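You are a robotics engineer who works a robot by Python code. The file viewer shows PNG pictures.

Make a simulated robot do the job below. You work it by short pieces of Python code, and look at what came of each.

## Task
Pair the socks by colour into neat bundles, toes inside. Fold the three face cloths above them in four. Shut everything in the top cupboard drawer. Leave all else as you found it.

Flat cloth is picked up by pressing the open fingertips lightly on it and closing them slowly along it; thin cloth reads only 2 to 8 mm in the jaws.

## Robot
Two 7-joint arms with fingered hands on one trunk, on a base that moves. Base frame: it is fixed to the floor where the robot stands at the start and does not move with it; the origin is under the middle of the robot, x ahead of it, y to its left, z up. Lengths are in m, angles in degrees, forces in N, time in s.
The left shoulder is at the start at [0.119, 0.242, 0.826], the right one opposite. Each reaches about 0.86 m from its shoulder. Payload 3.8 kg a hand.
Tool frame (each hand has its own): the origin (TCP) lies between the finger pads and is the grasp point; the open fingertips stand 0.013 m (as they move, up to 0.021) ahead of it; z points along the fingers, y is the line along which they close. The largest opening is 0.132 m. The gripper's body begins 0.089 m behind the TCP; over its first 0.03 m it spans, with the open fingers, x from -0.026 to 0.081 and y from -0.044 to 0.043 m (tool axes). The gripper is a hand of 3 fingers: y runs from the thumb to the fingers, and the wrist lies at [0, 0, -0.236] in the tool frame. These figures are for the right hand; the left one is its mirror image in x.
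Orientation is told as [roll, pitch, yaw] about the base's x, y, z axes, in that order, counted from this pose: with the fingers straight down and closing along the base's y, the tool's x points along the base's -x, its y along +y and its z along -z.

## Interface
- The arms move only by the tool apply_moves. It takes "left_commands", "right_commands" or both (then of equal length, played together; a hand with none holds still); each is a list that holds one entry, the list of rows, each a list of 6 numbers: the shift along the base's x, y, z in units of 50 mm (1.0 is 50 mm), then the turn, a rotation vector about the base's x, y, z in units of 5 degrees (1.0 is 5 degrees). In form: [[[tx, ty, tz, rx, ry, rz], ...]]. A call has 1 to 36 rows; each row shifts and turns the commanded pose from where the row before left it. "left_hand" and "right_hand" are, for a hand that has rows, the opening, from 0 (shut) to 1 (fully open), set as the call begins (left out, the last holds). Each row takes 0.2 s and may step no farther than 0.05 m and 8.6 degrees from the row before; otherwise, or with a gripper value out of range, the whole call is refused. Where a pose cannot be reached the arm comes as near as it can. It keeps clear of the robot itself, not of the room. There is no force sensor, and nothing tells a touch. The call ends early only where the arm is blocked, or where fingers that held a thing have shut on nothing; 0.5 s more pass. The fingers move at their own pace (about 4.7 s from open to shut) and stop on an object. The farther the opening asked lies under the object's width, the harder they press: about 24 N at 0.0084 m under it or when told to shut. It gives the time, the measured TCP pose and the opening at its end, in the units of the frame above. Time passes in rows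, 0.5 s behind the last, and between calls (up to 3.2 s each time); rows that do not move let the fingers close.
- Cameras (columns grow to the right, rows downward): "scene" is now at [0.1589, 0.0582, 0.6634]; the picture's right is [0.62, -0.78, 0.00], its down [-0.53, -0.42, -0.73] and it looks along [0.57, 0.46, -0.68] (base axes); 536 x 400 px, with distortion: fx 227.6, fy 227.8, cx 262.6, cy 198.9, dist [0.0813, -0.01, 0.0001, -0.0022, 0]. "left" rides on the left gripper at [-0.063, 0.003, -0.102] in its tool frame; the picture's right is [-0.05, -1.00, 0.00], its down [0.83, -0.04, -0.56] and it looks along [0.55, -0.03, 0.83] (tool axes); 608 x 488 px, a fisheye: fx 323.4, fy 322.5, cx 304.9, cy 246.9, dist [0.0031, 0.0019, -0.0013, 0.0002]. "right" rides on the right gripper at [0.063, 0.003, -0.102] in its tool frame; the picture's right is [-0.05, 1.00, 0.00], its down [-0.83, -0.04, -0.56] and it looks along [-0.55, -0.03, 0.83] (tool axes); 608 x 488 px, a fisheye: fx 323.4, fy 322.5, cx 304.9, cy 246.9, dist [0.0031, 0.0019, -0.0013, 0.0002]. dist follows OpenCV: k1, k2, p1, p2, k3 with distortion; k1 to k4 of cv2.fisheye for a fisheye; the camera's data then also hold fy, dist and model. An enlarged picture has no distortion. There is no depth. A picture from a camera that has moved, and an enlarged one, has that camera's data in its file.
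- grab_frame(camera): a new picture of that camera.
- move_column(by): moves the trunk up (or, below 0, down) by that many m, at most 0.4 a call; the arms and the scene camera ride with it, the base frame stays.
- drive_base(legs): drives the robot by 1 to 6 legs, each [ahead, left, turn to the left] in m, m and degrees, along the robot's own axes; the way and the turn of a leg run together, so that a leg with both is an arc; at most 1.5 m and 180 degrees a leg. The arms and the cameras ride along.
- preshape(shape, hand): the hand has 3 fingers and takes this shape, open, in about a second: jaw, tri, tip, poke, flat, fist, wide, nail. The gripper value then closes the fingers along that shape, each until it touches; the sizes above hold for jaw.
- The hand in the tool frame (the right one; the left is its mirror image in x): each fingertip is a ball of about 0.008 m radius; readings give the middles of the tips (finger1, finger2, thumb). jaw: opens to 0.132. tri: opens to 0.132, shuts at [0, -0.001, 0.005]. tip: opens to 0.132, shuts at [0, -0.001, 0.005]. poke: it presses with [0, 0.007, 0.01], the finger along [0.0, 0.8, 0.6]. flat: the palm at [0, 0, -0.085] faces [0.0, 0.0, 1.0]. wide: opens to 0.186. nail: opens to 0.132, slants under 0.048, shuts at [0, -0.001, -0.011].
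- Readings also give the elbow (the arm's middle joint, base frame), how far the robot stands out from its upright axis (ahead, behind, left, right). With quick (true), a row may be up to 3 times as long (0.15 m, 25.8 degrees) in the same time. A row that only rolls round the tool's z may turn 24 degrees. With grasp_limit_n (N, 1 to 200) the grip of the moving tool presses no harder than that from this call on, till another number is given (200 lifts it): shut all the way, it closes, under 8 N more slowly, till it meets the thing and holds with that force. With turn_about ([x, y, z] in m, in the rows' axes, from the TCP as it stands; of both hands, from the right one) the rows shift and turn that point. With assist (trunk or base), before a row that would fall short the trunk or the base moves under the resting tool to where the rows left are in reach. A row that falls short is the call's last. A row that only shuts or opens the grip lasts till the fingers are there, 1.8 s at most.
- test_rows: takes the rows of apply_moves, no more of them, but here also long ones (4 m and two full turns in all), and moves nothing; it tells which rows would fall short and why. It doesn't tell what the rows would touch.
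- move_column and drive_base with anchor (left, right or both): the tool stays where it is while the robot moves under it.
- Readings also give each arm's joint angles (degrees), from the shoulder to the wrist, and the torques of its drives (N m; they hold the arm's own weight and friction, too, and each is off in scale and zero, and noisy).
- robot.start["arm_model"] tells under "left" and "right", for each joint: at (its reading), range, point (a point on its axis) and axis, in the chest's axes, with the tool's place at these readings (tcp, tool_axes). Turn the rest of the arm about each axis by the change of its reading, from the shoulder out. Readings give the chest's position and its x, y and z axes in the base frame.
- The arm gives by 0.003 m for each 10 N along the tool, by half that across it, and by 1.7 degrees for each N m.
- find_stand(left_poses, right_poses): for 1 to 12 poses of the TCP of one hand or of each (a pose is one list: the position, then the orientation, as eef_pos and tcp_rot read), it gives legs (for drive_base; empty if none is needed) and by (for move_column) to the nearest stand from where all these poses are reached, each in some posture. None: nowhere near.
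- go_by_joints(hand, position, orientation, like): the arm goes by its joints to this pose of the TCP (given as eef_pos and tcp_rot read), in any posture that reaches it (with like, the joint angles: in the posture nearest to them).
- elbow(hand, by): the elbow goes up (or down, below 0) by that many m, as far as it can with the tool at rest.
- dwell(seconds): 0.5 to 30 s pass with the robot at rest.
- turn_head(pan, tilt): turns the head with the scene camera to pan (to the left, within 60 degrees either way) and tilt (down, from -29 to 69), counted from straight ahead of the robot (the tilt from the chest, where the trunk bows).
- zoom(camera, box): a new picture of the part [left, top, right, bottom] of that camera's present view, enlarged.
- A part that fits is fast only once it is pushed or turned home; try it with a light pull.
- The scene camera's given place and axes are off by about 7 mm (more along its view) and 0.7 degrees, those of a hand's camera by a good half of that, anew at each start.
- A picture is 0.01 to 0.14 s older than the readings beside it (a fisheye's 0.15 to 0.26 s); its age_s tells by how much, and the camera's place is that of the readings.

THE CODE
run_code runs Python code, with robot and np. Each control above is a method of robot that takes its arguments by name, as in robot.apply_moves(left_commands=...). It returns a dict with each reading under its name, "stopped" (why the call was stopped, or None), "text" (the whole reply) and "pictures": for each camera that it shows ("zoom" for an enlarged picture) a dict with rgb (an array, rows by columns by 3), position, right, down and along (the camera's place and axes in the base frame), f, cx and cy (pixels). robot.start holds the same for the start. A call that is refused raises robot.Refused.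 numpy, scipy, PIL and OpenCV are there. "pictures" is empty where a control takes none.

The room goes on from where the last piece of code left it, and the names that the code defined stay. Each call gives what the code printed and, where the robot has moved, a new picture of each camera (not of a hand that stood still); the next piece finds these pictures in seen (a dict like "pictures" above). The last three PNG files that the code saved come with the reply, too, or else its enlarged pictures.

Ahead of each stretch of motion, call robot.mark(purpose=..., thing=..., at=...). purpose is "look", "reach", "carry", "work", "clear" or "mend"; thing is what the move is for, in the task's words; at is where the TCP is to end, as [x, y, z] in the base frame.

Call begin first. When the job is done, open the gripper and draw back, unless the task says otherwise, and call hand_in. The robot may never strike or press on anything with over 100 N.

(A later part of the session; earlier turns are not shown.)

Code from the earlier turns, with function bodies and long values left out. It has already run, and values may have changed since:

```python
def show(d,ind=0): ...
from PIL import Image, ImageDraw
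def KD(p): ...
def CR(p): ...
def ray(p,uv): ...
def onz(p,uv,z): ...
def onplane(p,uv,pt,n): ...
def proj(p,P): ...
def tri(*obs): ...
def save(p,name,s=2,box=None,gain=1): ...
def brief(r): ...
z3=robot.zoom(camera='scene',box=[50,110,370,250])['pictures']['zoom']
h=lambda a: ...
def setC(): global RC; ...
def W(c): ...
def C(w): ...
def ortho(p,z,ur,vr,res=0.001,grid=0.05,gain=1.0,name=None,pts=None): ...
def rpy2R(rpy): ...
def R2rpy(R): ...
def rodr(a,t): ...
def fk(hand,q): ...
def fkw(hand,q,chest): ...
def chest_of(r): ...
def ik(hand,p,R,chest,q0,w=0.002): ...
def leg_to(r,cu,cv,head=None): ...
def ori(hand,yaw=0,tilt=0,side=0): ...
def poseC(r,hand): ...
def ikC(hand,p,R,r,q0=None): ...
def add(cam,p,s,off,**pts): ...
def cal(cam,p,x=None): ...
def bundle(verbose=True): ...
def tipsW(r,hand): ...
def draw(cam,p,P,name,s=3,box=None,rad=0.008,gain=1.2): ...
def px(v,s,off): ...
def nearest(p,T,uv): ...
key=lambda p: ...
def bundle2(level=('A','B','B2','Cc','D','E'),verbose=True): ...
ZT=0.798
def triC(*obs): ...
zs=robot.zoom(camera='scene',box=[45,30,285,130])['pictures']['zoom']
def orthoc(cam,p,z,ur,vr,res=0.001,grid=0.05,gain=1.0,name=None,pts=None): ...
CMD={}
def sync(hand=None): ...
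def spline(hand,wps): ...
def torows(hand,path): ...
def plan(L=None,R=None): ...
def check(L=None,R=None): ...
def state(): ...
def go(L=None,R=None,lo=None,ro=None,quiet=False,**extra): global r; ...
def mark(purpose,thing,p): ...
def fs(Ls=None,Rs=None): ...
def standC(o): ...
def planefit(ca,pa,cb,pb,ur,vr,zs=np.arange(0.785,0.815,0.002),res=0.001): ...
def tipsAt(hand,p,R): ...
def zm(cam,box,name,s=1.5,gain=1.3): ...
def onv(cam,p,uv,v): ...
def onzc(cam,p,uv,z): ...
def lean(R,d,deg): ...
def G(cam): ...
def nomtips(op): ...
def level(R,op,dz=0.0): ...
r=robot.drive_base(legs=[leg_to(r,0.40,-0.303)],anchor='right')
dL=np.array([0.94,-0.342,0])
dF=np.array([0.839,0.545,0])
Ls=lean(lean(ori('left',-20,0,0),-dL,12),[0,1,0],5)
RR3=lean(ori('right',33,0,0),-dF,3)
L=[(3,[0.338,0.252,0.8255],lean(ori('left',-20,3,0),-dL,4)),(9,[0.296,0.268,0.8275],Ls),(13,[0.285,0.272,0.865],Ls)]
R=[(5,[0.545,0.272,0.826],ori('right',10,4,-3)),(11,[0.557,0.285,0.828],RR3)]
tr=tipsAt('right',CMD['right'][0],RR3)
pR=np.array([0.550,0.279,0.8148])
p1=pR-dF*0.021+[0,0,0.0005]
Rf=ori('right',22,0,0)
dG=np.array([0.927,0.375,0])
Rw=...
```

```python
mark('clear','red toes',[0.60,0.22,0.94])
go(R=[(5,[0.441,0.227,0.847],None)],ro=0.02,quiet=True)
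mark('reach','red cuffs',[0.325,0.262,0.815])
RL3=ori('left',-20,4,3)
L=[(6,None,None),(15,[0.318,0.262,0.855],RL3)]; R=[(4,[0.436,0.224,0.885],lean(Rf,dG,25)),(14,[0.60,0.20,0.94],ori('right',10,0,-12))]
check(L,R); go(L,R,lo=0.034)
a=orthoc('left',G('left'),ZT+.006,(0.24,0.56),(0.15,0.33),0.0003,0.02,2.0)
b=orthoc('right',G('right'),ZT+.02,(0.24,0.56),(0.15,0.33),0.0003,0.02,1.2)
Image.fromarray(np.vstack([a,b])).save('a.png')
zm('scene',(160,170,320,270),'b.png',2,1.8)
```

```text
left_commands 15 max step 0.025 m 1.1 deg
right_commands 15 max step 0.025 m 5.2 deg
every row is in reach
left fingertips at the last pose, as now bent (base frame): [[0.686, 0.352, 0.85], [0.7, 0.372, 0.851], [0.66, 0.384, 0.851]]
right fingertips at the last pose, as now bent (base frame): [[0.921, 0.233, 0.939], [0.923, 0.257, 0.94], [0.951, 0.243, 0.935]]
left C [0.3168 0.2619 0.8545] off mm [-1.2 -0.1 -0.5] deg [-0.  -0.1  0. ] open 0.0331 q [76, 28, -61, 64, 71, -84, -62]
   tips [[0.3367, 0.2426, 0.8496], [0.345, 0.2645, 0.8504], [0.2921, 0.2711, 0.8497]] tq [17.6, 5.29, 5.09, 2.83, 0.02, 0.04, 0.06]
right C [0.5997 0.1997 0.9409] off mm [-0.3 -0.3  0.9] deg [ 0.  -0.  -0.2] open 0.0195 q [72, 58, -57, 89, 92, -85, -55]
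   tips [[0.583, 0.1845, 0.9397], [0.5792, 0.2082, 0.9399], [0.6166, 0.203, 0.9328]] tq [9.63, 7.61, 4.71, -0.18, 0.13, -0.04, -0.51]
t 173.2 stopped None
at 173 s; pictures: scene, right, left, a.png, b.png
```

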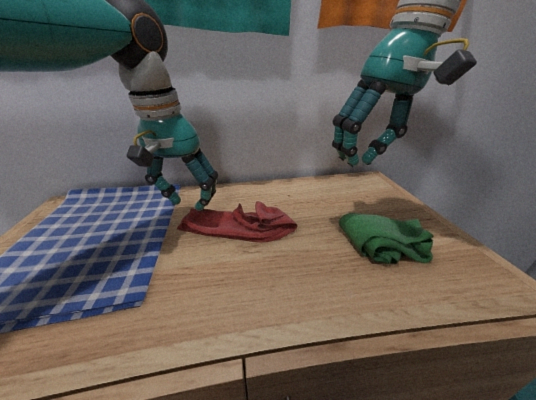

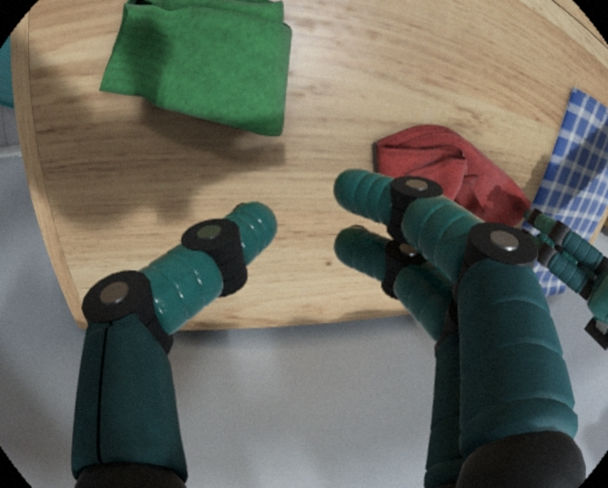

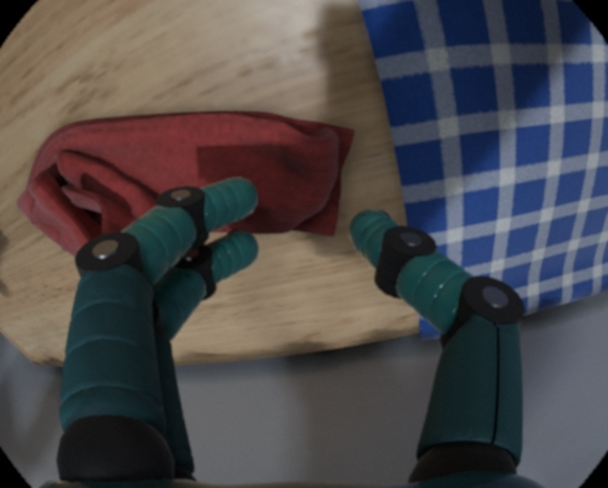

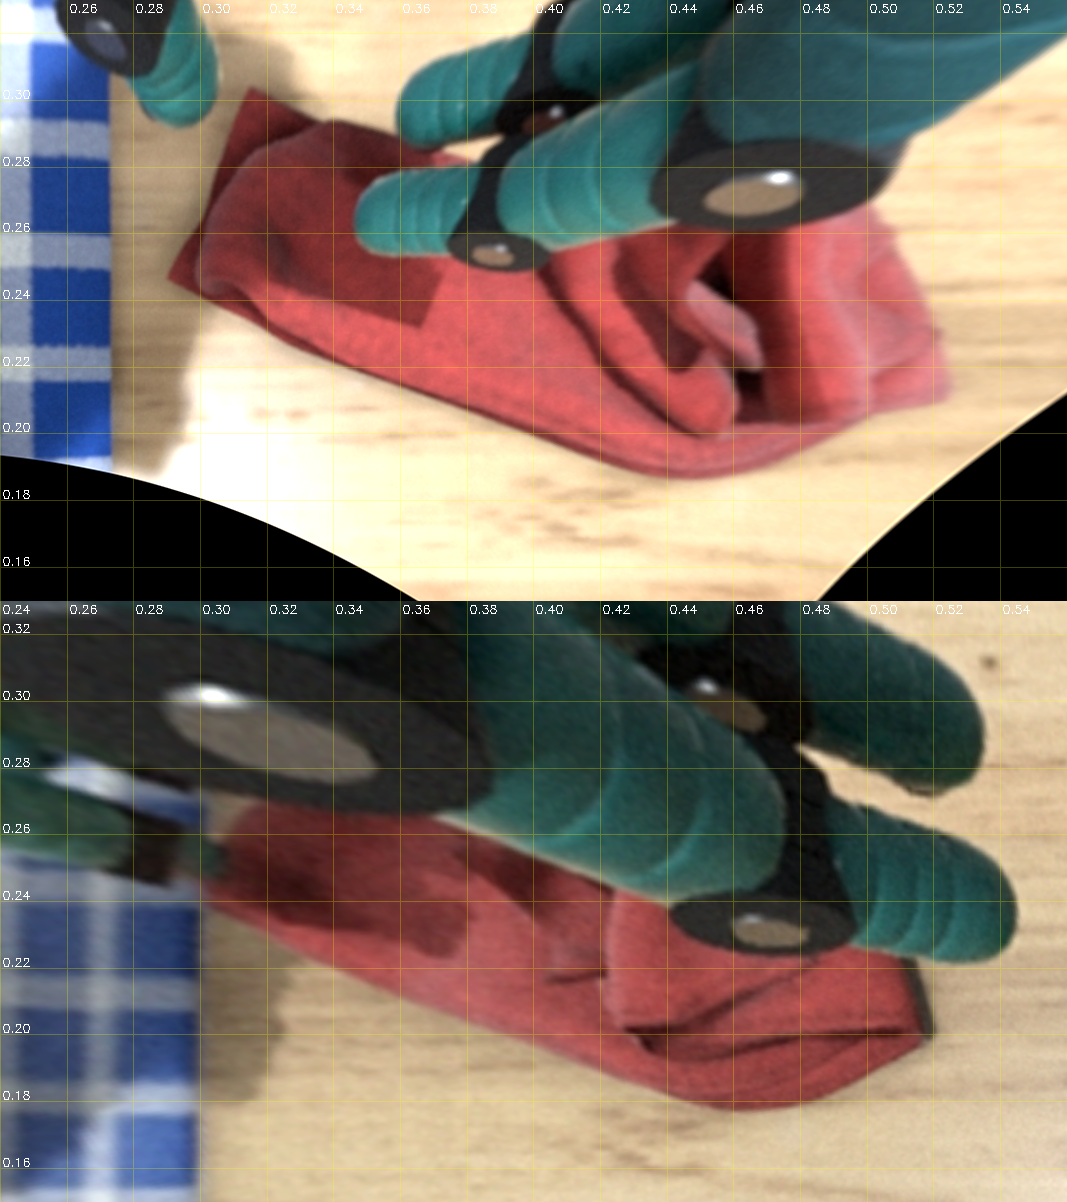

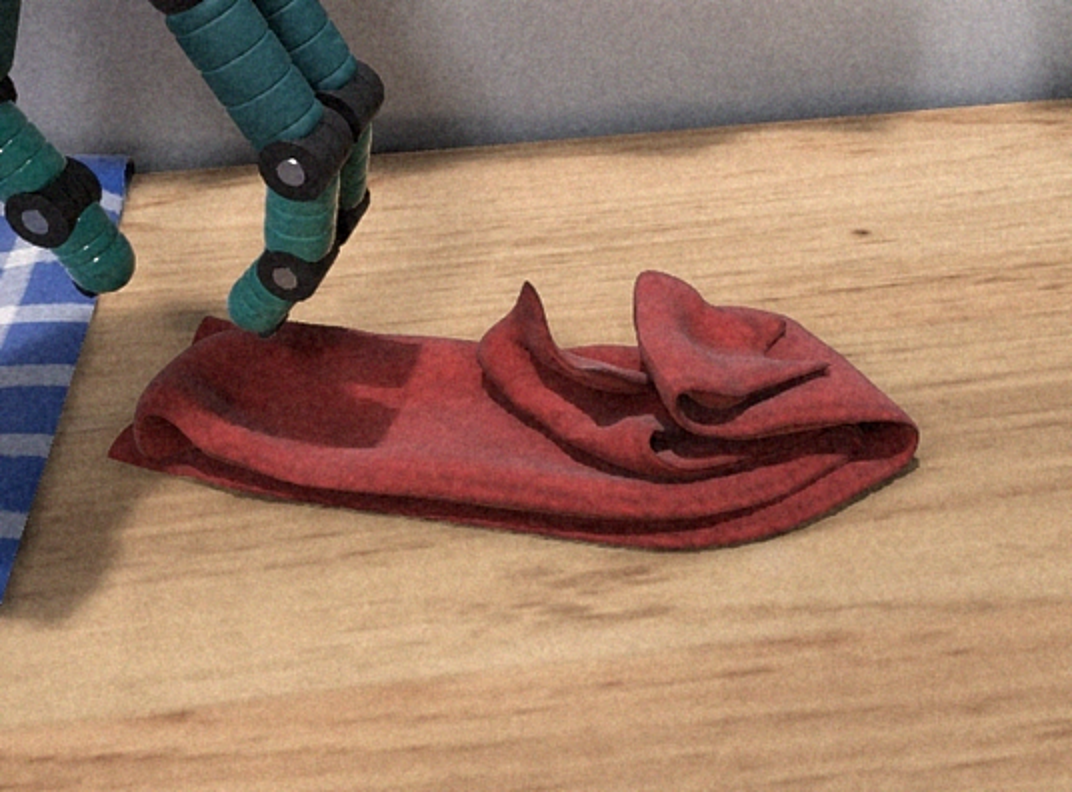

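```python
RL3=ori('left',-21,0,2); pL=np.array([0.329,0.263,0.8148])
go([(4,pL+[-0.002,0.001,0.012],RL3),(7,pL,RL3)])
mark('work','fold the red cuffs over the toes',[0.505,0.232,0.84])
go([(7,pL+dL*0.016+[0,0,0.0005],None),(8,None,None)],lo=0,quiet=True); print(r['left_fingertips'])
go([(5,pL+dL*0.032+[0,0,0.048],ori('left',-18,2,-3))])
zm('scene',(160,150,320,270),'b.png',2,1.8); zm('left',(150,80,420,320),'c.png',1.2,2)
```

```text
left C [0.3288 0.2626 0.8159] off mm [-0.2 -0.4  1.1] deg [-0.  -0.2  0.1] open 0.0335 q [76, 21, -62, 50, 72, -83, -69]
   tips [[0.3484, 0.2427, 0.8121], [0.3561, 0.2647, 0.8119], [0.3042, 0.272, 0.8108]] tq [16.09, 4.32, 3.49, 2.58, 0.23, -0.1, 0.02]
right C [0.5997 0.1996 0.9407] off mm [-0.3 -0.4  0.7] deg [ 0.  -0.  -0.2] open 0.0195 q [72, 58, -57, 89, 92, -85, -55]
   tips [[0.5831, 0.1844, 0.9395], [0.5792, 0.2081, 0.9397], [0.6166, 0.2029, 0.9326]] tq [8.81, 8.2, 5.18, 0.07, 0.12, 0.09, -0.43]
t 175.1 stopped None
[[-0.0115, 0.0089, 0.0046], [0.0124, 0.0089, 0.0062], [0.0002, -0.0072, 0.0048]]
left C [0.3583 0.2515 0.8631] off mm [-0.8 -0.5  0.3] deg [-0.1  0.2  0.2] open 0.0 q [81, 19, -63, 56, 69, -90, -58]
   tips [[0.363, 0.238, 0.8578], [0.3702, 0.2608, 0.8565], [0.3512, 0.2541, 0.8588]] tq [17.99, 4.12, 4.17, 2.11, -0.04, -0.09, 0.03]
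right C [0.5997 0.1998 0.9412] off mm [-0.3 -0.2  1.2] deg [ 0.  -0.  -0.2] open 0.0195 q [72, 58, -57, 89, 92, -85, -55]
   tips [[0.583, 0.1846, 0.94], [0.5792, 0.2083, 0.9402], [0.6166, 0.2031, 0.9331]] tq [9.2, 7.45, 4.83, 0.29, 0.15, 0.04, -0.52]
t 179.8 stopped None
at 180 s; pictures: scene, left, b.png, c.png
```

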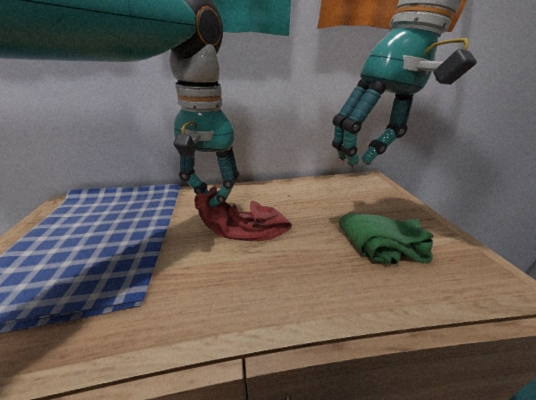

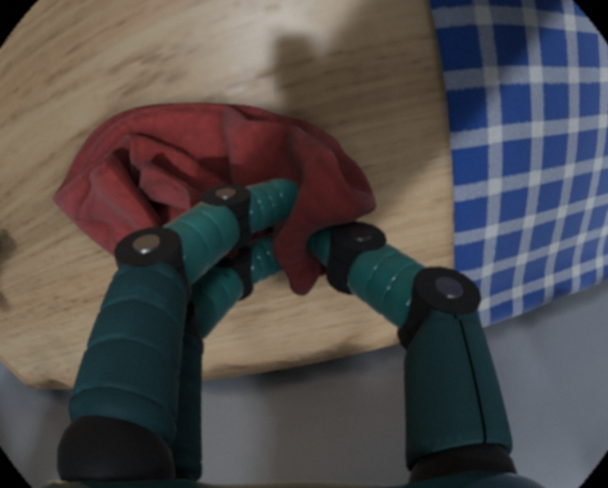

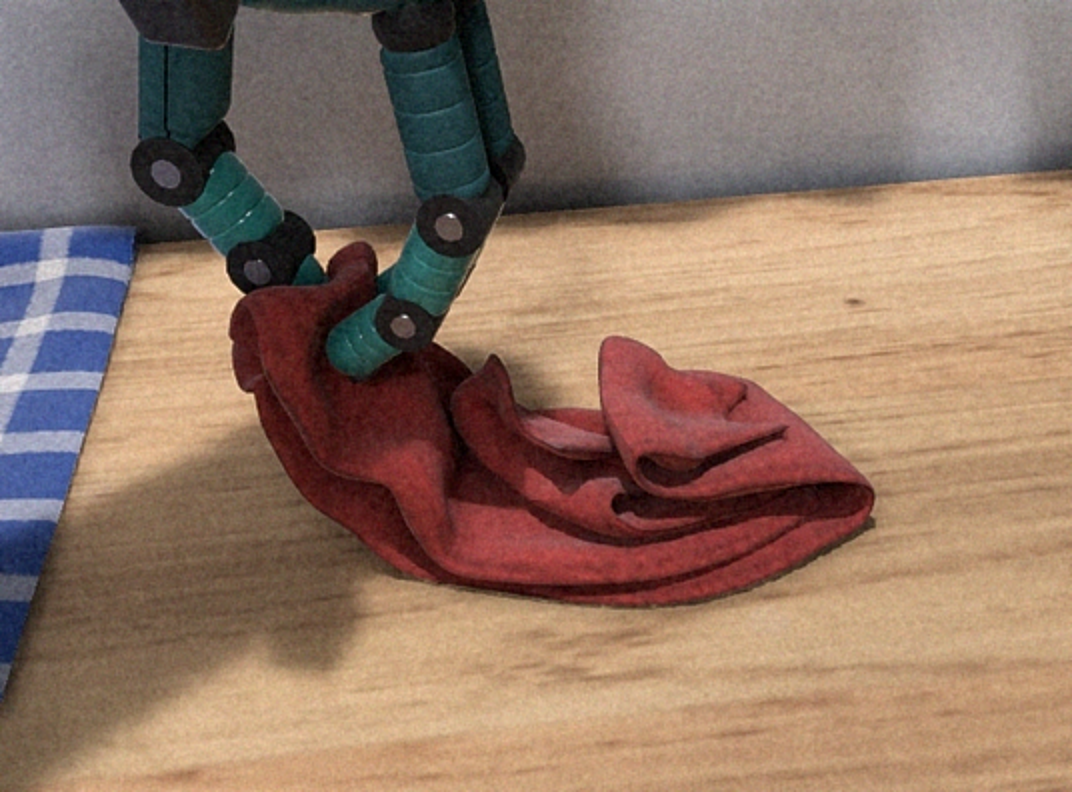

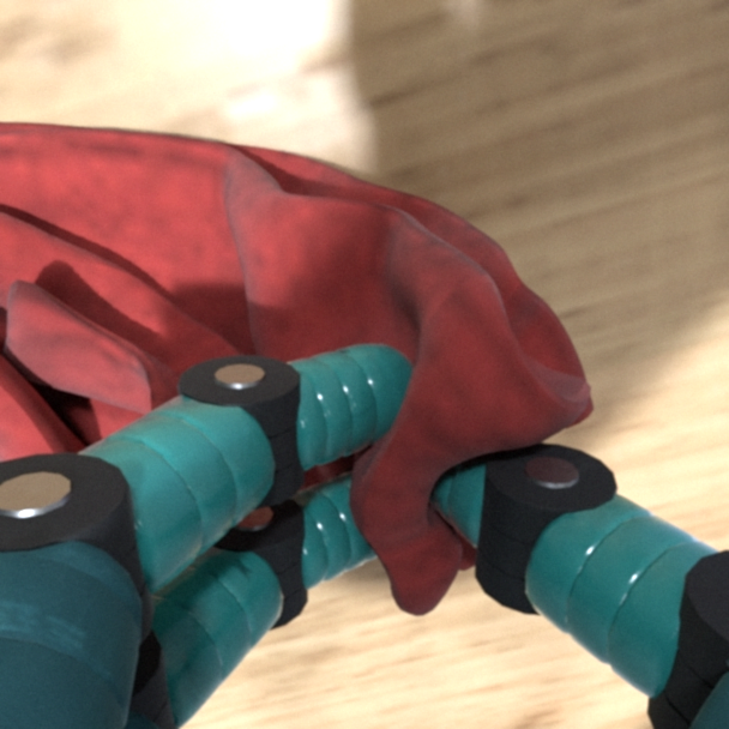

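```python
Lw=[(4,[0.40,0.243,0.888],ori('left',-12,6,-5)),(8,[0.45,0.236,0.884],ori('left',-6,10,-4)),(14,[0.497,0.232,0.850],ori('left',0,14,0))]
Rw=[(10,[0.69,0.18,0.95],ori('right',0,0,-15))]
check(Lw,Rw); go(Lw,Rw)
zm('scene',(200,150,360,270),'b.png',2,1.8); zm('left',(150,60,480,340),'c.png',1.2,2)
```

```text
left_commands 14 max step 0.016 m 2.5 deg
right_commands 14 max step 0.014 m 1.5 deg
every row is in reach
left fingertips at the last pose, as now bent (base frame): [[0.85, 0.288, 0.842], [0.855, 0.311, 0.847], [0.837, 0.303, 0.845]]
right fingertips at the last pose, as now bent (base frame): [[0.998, 0.196, 0.951], [1.004, 0.219, 0.951], [1.036, 0.199, 0.943]]
left C [0.4957 0.2324 0.8493] off mm [-1.3  0.4 -0.7] deg [-0.1  0.2 -0.1] open 0.0 q [83, 4, -66, 54, 58, -81, -26]
   tips [[0.5046, 0.2223, 0.842], [0.5046, 0.2459, 0.8462], [0.4885, 0.2337, 0.8447]] tq [16.46, 2.89, 4.07, 2.31, -0.19, 0.22, 0.0]
right C [0.6893 0.1807 0.9512] off mm [-0.7  0.7  1.2] deg [-0.2 -0.3  0.1] open 0.0195 q [67, 71, -54, 91, 99, -84, -57]
   tips [[0.6703, 0.1683, 0.9515], [0.6704, 0.1923, 0.9507], [0.7061, 0.1808, 0.9422]] tq [7.99, 9.57, 5.18, 0.16, 0.22, 0.13, -0.53]
t 183.1 stopped None
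at 184 s; pictures: scene, right, left, b.png, c.png
```

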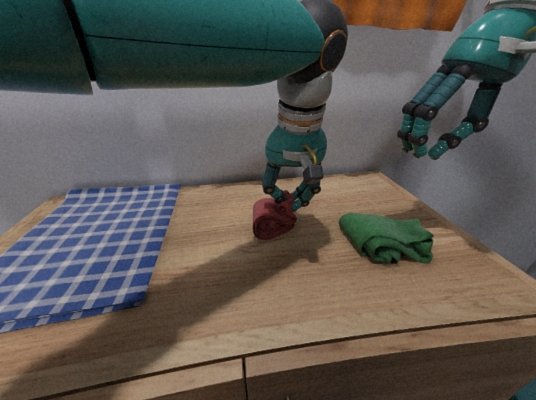

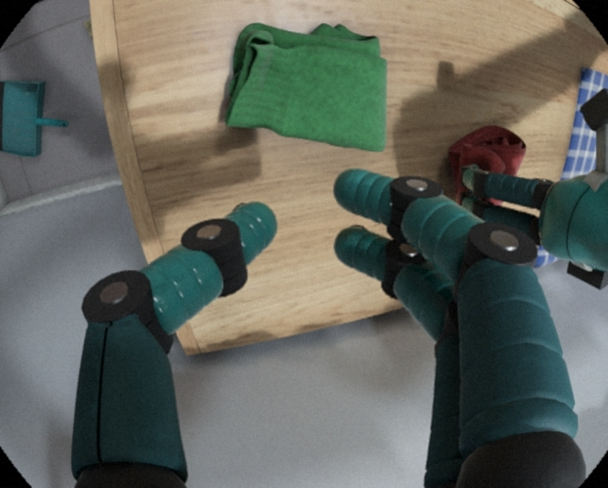

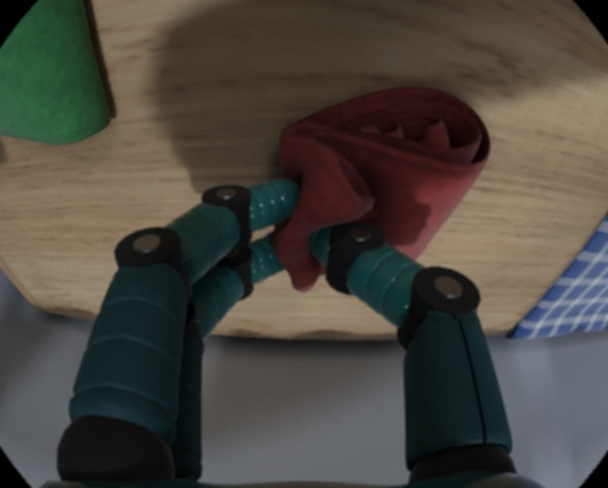

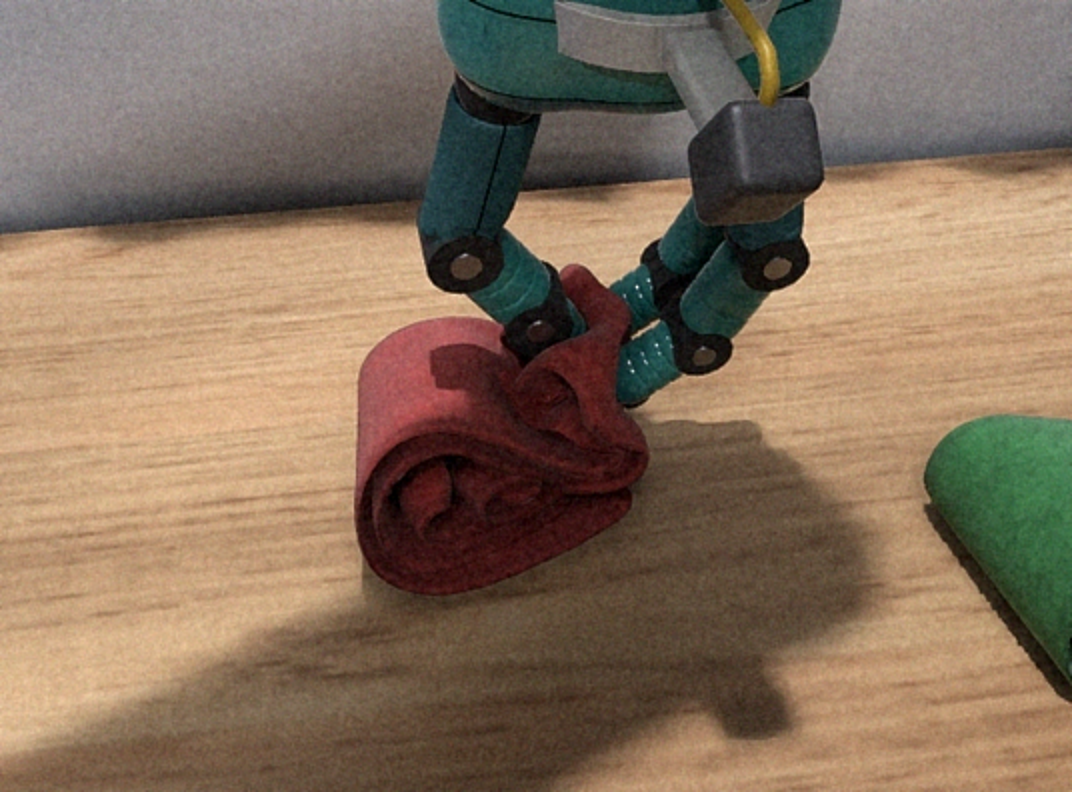

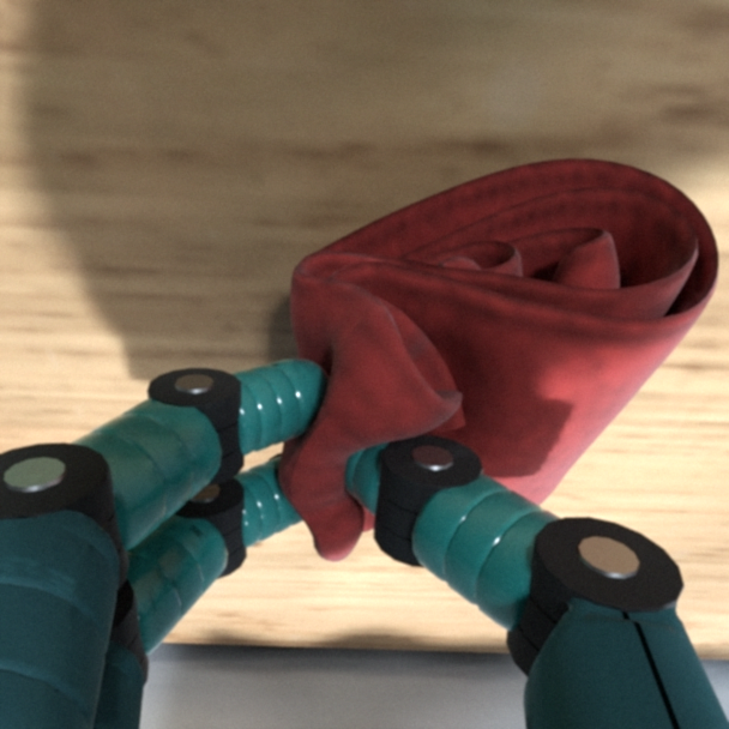

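```python
go([(3,[0.507,0.231,0.836],ori('left',0,14,5))],quiet=True)
mark('clear','red bundle',[0.40,0.15,0.95])
go([(6,[0.522,0.231,0.835],ori('left',0,14,12)),(10,[0.545,0.231,0.833],ori('left',0,14,18))],lo=0.028,quiet=True)
go([(4,[0.535,0.228,0.89],ori('left',0,14,14)),(12,[0.38,0.19,0.96],ori('left',0,10,8))])
zm('scene',(200,150,360,270),'b.png',2,1.8); zm('left',(60,30,330,300),'c.png',1.2,2); zm('right',(400,80,580,230),'a.png',1.2,1.3)
```

```text
left C [0.379  0.1901 0.9595] off mm [-1.   0.1 -0.5] deg [ 0.1 -0.1 -0.1] open 0.0285 q [78, 33, -55, 93, 71, -92, -20]
   tips [[0.4017, 0.179, 0.9548], [0.4029, 0.2022, 0.9599], [0.3564, 0.1909, 0.9528]] tq [16.31, 4.39, 6.06, 1.6, 0.01, 0.09, -0.02]
right C [0.6895 0.1806 0.9509] off mm [-0.5  0.6  0.9] deg [-0.2 -0.3  0.1] open 0.0195 q [67, 70, -54, 90, 99, -84, -57]
   tips [[0.6706, 0.1683, 0.9512], [0.6707, 0.1923, 0.9504], [0.7063, 0.1807, 0.9419]] tq [8.26, 9.02, 5.11, 0.23, 0.2, 0.02, -0.54]
t 189.7 stopped None
at 190 s; pictures: scene, left, b.png, c.png, a.png
```

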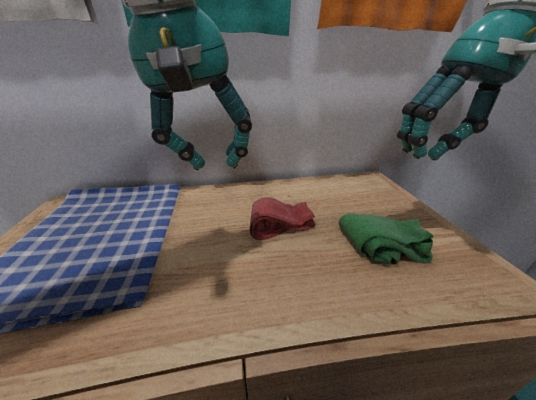

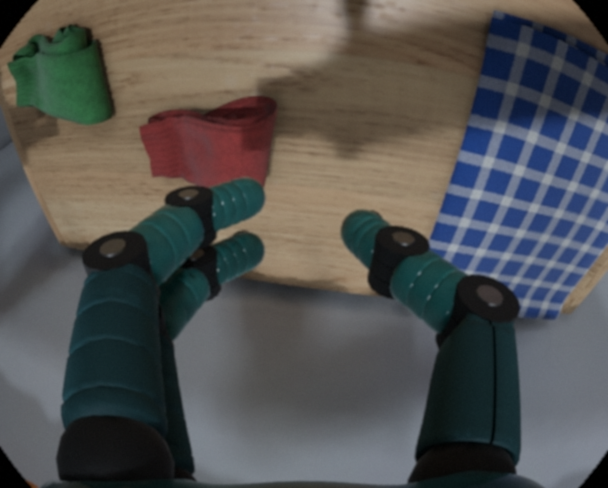

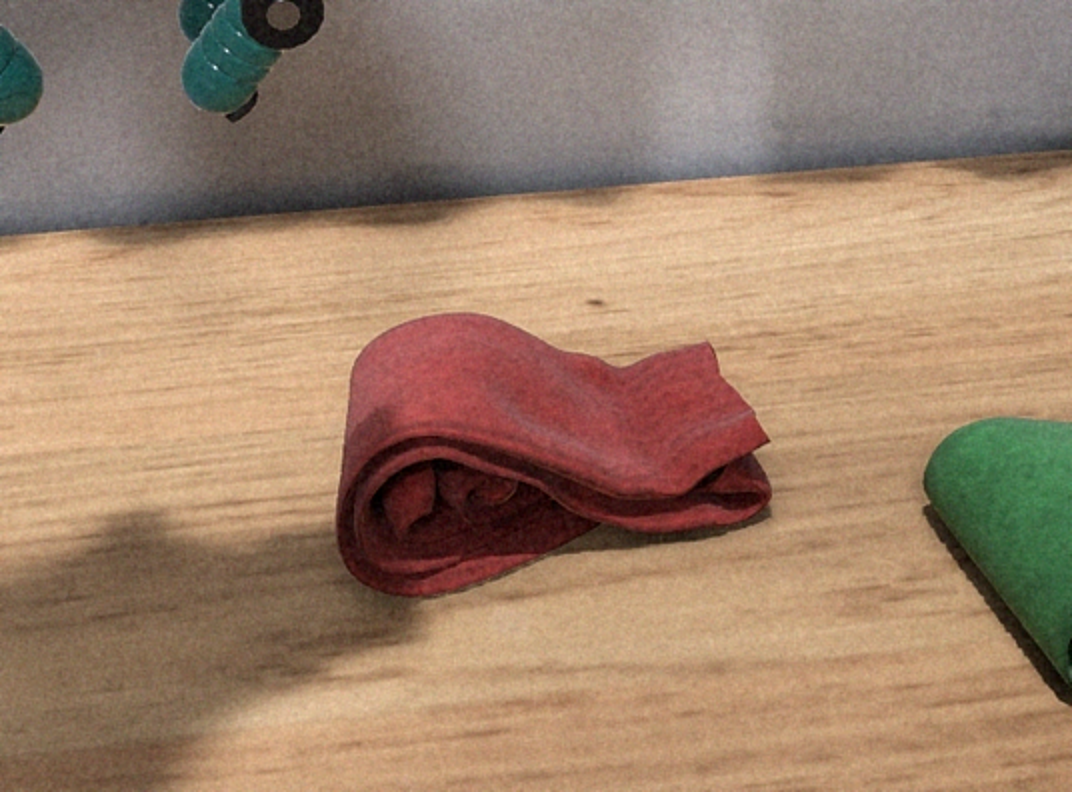

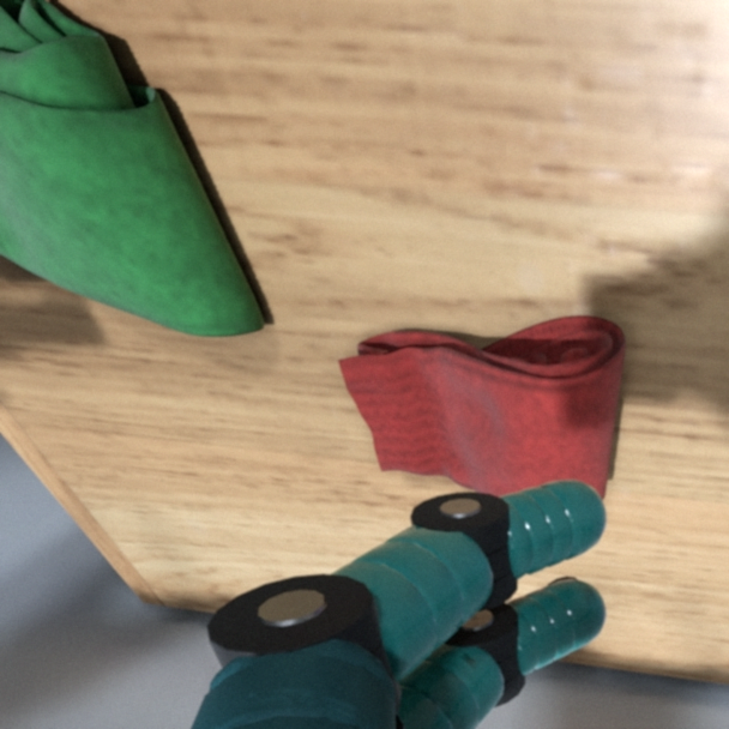

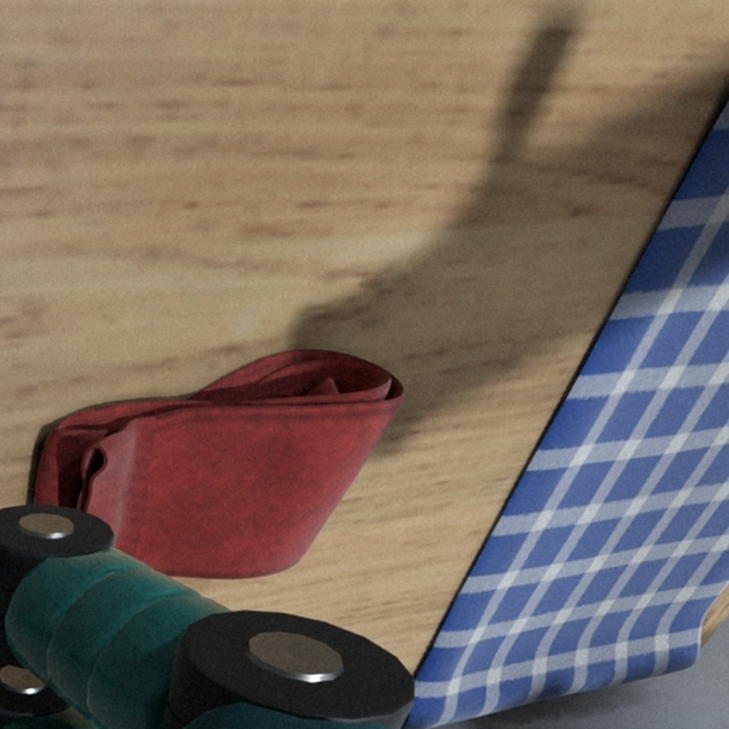

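```python
for tl in (20,25,30,35,40,45):
    a=ikC('right',[0.49,0.365,1.222],ori('right',90,tl,0),r,[95,30,-60,50,70,-100,-120]); b=ikC('left',[0.30,0.365,1.222],ori('left',-90,tl,0),r,[95,30,-60,50,70,-100,-120])
    print(tl,a[0].round(),round(a[1],4),b[0].round(),round(b[1],4))
mark('look','face cloths on the rail',CMD['left'][0])
r=robot.turn_head(pan=0,tilt=0)
S10={'scene':G('scene')}
zr=zm('scene',(100,70,340,200),'a.png',2,1.6); zo=zm('scene',(280,70,500,200),'b.png',2,1.6)
```

```text
20 [ 119.   18.  -63.   11.   79.  -93. -162.] 0.0043 [ 119.   18.  -63.   11.   79.  -93. -162.] 0.0042
25 [ 113.   27.  -56.   34.   71.  -94. -150.] 0.0 [ 113.   27.  -56.   35.   71.  -94. -150.] 0.0
30 [ 109.   32.  -56.   48.   69.  -92. -143.] 0.0 [ 109.   32.  -56.   48.   69.  -92. -143.] 0.0
35 [ 107.   35.  -56.   58.   66.  -90. -137.] 0.0 [ 107.   35.  -56.   58.   66.  -90. -137.] 0.0
40 [ 104.   38.  -56.   66.   63.  -87. -133.] 0.0 [ 104.   38.  -56.   66.   63.  -87. -133.] 0.0
45 [ 102.   40.  -56.   73.   59.  -85. -128.] 0.0 [ 102.   40.  -56.   73.   59.  -85. -129.] 0.0
at 191 s; pictures: scene, a.png, b.png
```

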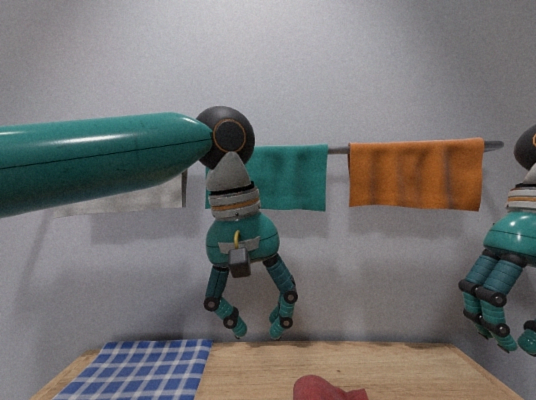

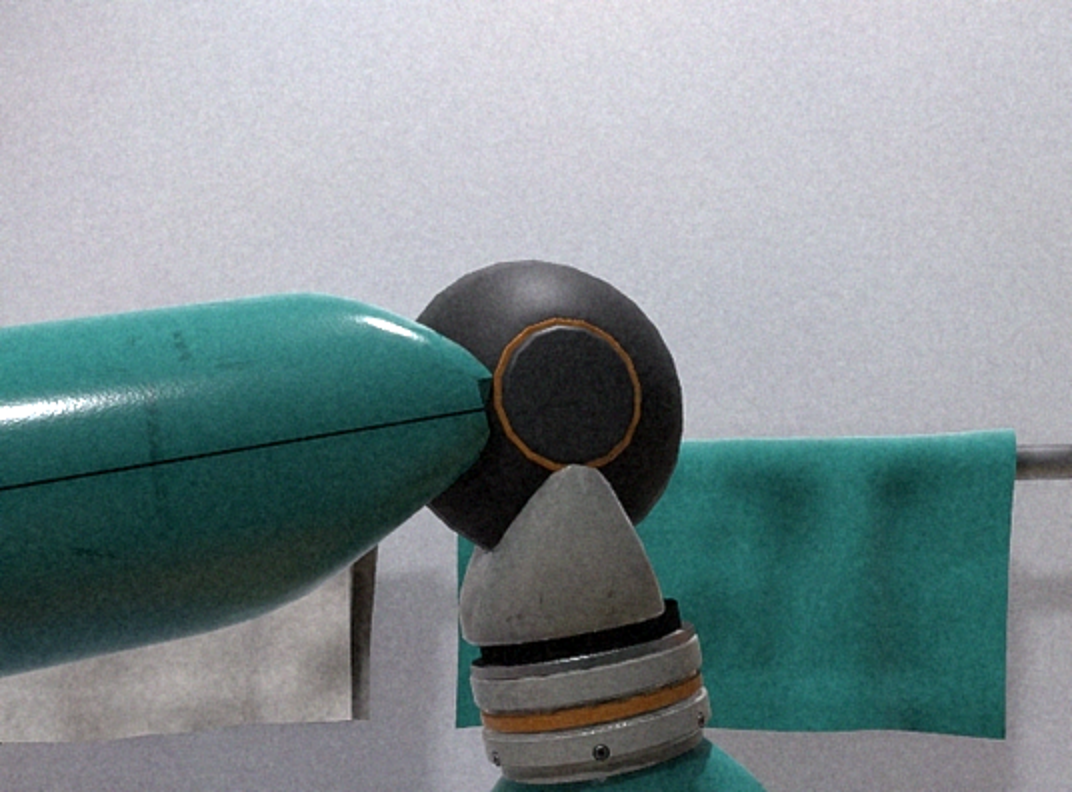

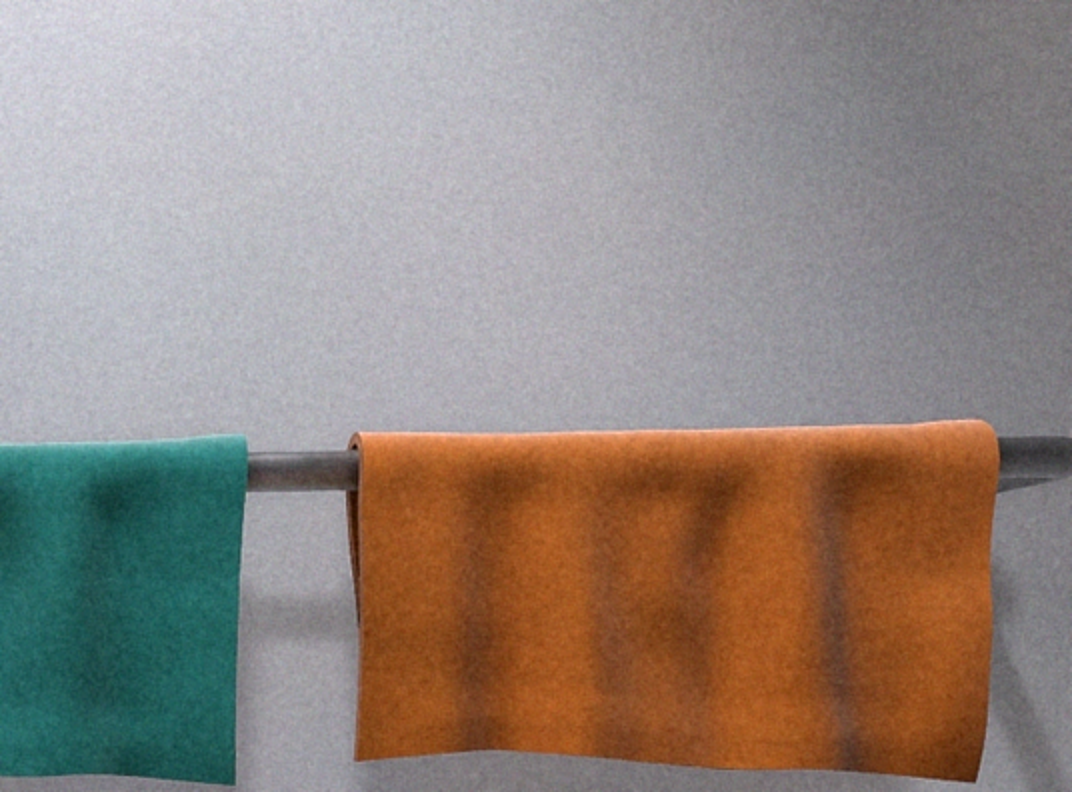

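```python
print('rail',onv('scene',zo,h([(300,452),(300,490),(1030,436),(1030,478)]),0.365))
print('teal R top, orange tops',onv('scene',zo,h([(246,436),(358,432),(990,420)]),0.36))
print('bottoms',onv('scene',zo,h([(235,785),(356,761),(976,782)]),0.35),onv('scene',zr,h([(456,726),(352,719)]),0.35))
print('teal L top',onv('scene',zs,h([(652,256),(571,255),(612,272),(612,302)]),0.365))
print(triC(('scene',zo,h((246,436))),('scene',z3,h((823,351)))),triC(('scene',zo,h((358,432))),('scene',z3,h((848,353)))),triC(('scene',zo,h((235,785))),('scene',z3,h((826,486)))))
TL=28
RLr=ori('left',-90,TL,0); RRr=ori('right',90,TL,0); ax=RLr[:,2]; print(ax)
rail=np.array([0,0.365,1.221])
hL=rail+[0.302,0,0]-ax*0.06; hR=rail+[0.492,0,0]-ax*0.06
L=[(10,[0.30,0.22,1.14],ori('left',-45,20,3)),(16,[0.302,0.275,1.255],ori('left',-78,27,0)),(21,hL,RLr)]
R=[(10,[0.57,0.22,1.14],ori('right',45,20,-5)),(16,[0.505,0.275,1.255],ori('right',78,27,0)),(21,hR,RRr)]
check(L,R)
```

```text
rail [[0.5491 0.365  1.2286]
 [0.5488 0.365  1.2131]
 [0.8455 0.365  1.2292]
 [0.8451 0.365  1.2121]]
teal R top, orange tops [[0.5259 0.36   1.2343]
 [0.5709 0.36   1.235 ]
 [0.8248 0.36   1.2348]]
bottoms [[0.5159 0.35   1.0948]
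 [0.5636 0.35   1.1033]
 [0.8071 0.35   1.0902]] [[0.2721 0.35   1.1055]
 [0.2259 0.35   1.1095]]
teal L top [[0.2737 0.365  1.2348]
 [0.2288 0.365  1.2361]
 [0.2505 0.365  1.2274]
 [0.2486 0.365  1.2126]]
(array([0.5229, 0.3498, 1.2316]), [0.0002, 0.0002]) (array([0.5689, 0.3547, 1.2336]), [0.0002, 0.0002]) (array([0.5136, 0.3417, 1.096 ]), [0.0007, 0.0007])
[ 0.      0.4695 -0.8829]
left_commands 21 max step 0.027 m 6.6 deg
right_commands 21 max step 0.030 m 6.9 deg
every row is in reach
left fingertips at the last pose, as now bent (base frame): [[0.664, 0.436, 1.258], [0.687, 0.429, 1.258], [0.685, 0.471, 1.281]]
right fingertips at the last pose, as now bent (base frame): [[0.873, 0.387, 1.262], [0.849, 0.392, 1.262], [0.869, 0.421, 1.281]]
at 191 s; pictures: scene
```

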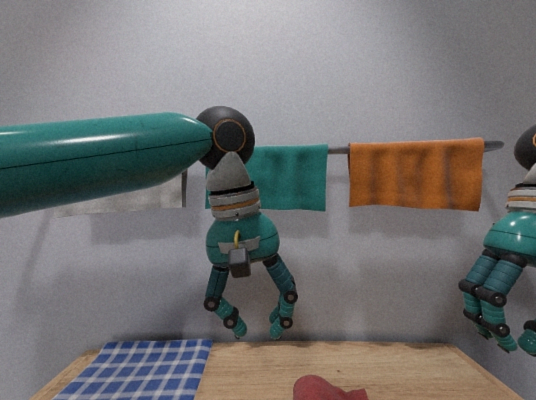

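```python
mark('reach','teal face cloth',[0.302,0.365,1.221])
go(L,R,lo=0.045,ro=0.045)
zm('scene',(130,60,400,220),'a.png',2,1.6)
```

```text
left C [0.3006 0.337  1.2728] off mm [-1.4  0.1 -1.2] deg [-0.1 -0.   0.3] open 0.0445 q [116, 33, -59, 46, 76, -97, -143]
   tips [[0.2885, 0.313, 1.2532], [0.312, 0.3127, 1.2537], [0.3006, 0.3662, 1.284]] tq [17.36, 6.17, 3.59, 1.05, -0.33, 0.4, 0.04]
right C [0.4917 0.3368 1.2753] off mm [-0.3 -0.1  1.3] deg [ 0.1  0.1 -0.2] open 0.0441 q [117, 33, -60, 46, 77, -96, -143]
   tips [[0.5047, 0.3132, 1.2561], [0.4792, 0.3128, 1.2574], [0.4919, 0.3671, 1.2872]] tq [10.29, 7.37, 3.39, -0.04, -0.43, 0.28, -0.49]
t 195.5 stopped None
at 196 s; pictures: scene, right, left, a.png
```

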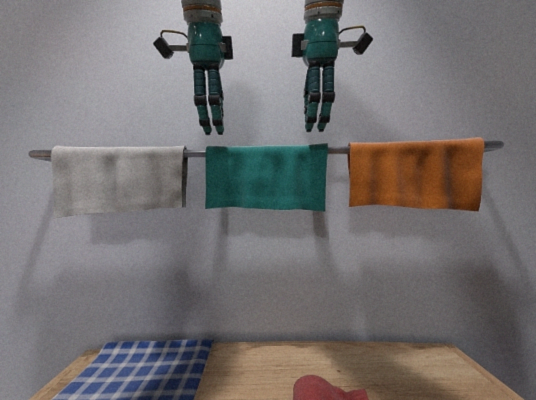

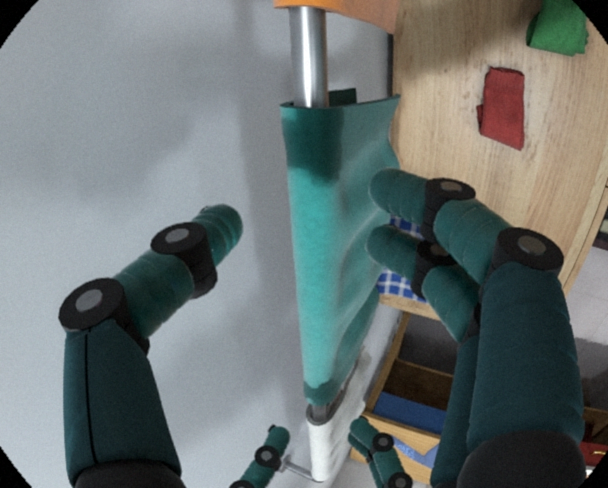

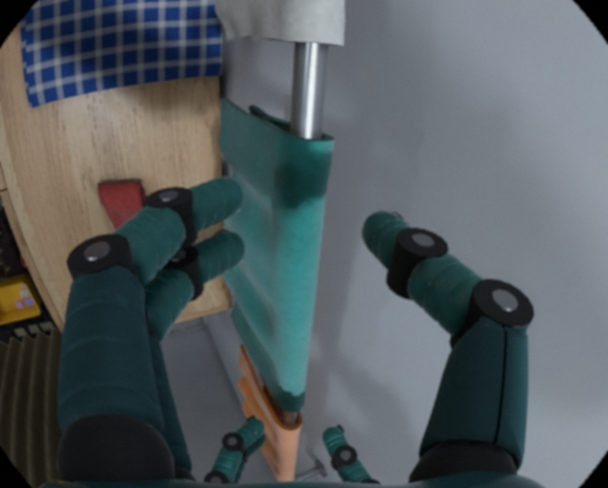

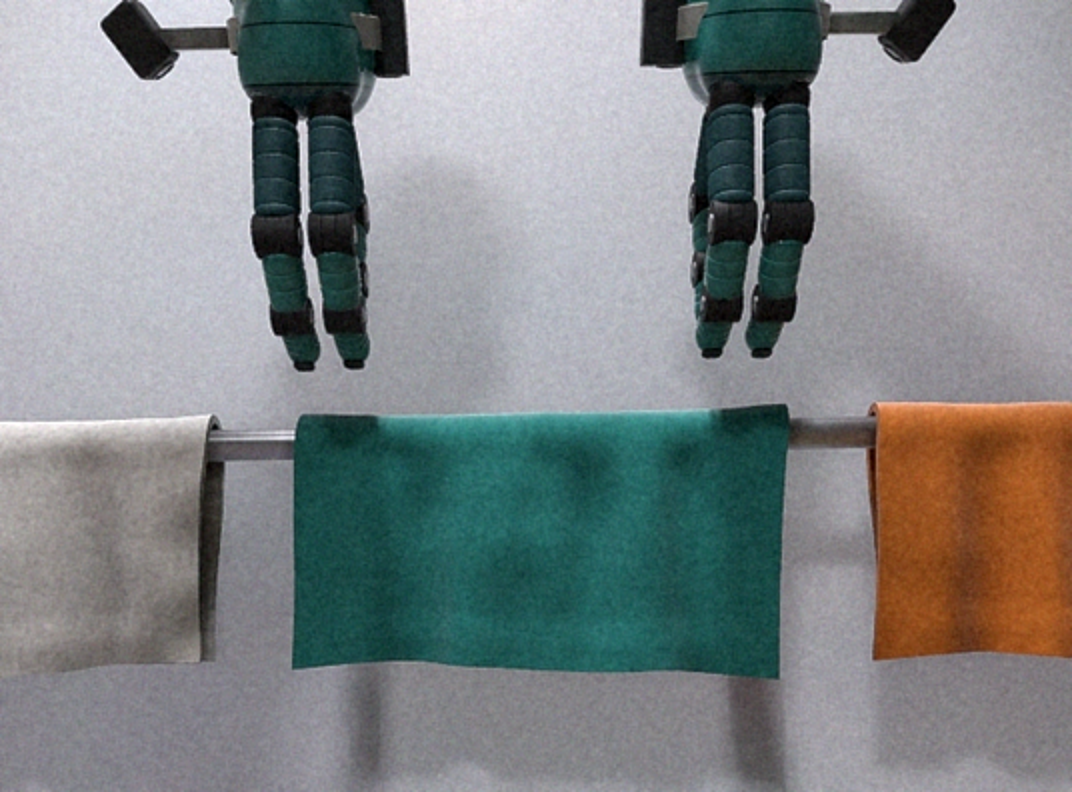

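```python
S11=dict(seen)
zR=zm('right',(260,10,420,170),'a.png',1.5,1.4); zL=zm('left',(200,20,360,180),'b.png',1.5,2.0)
zS=zm('scene',(170,120,370,230),'c.png',2,1.6)
print(zR['rgb'].shape)
```

```text
(608, 608, 3)
at 196 s; pictures: a.png, b.png, c.png
```

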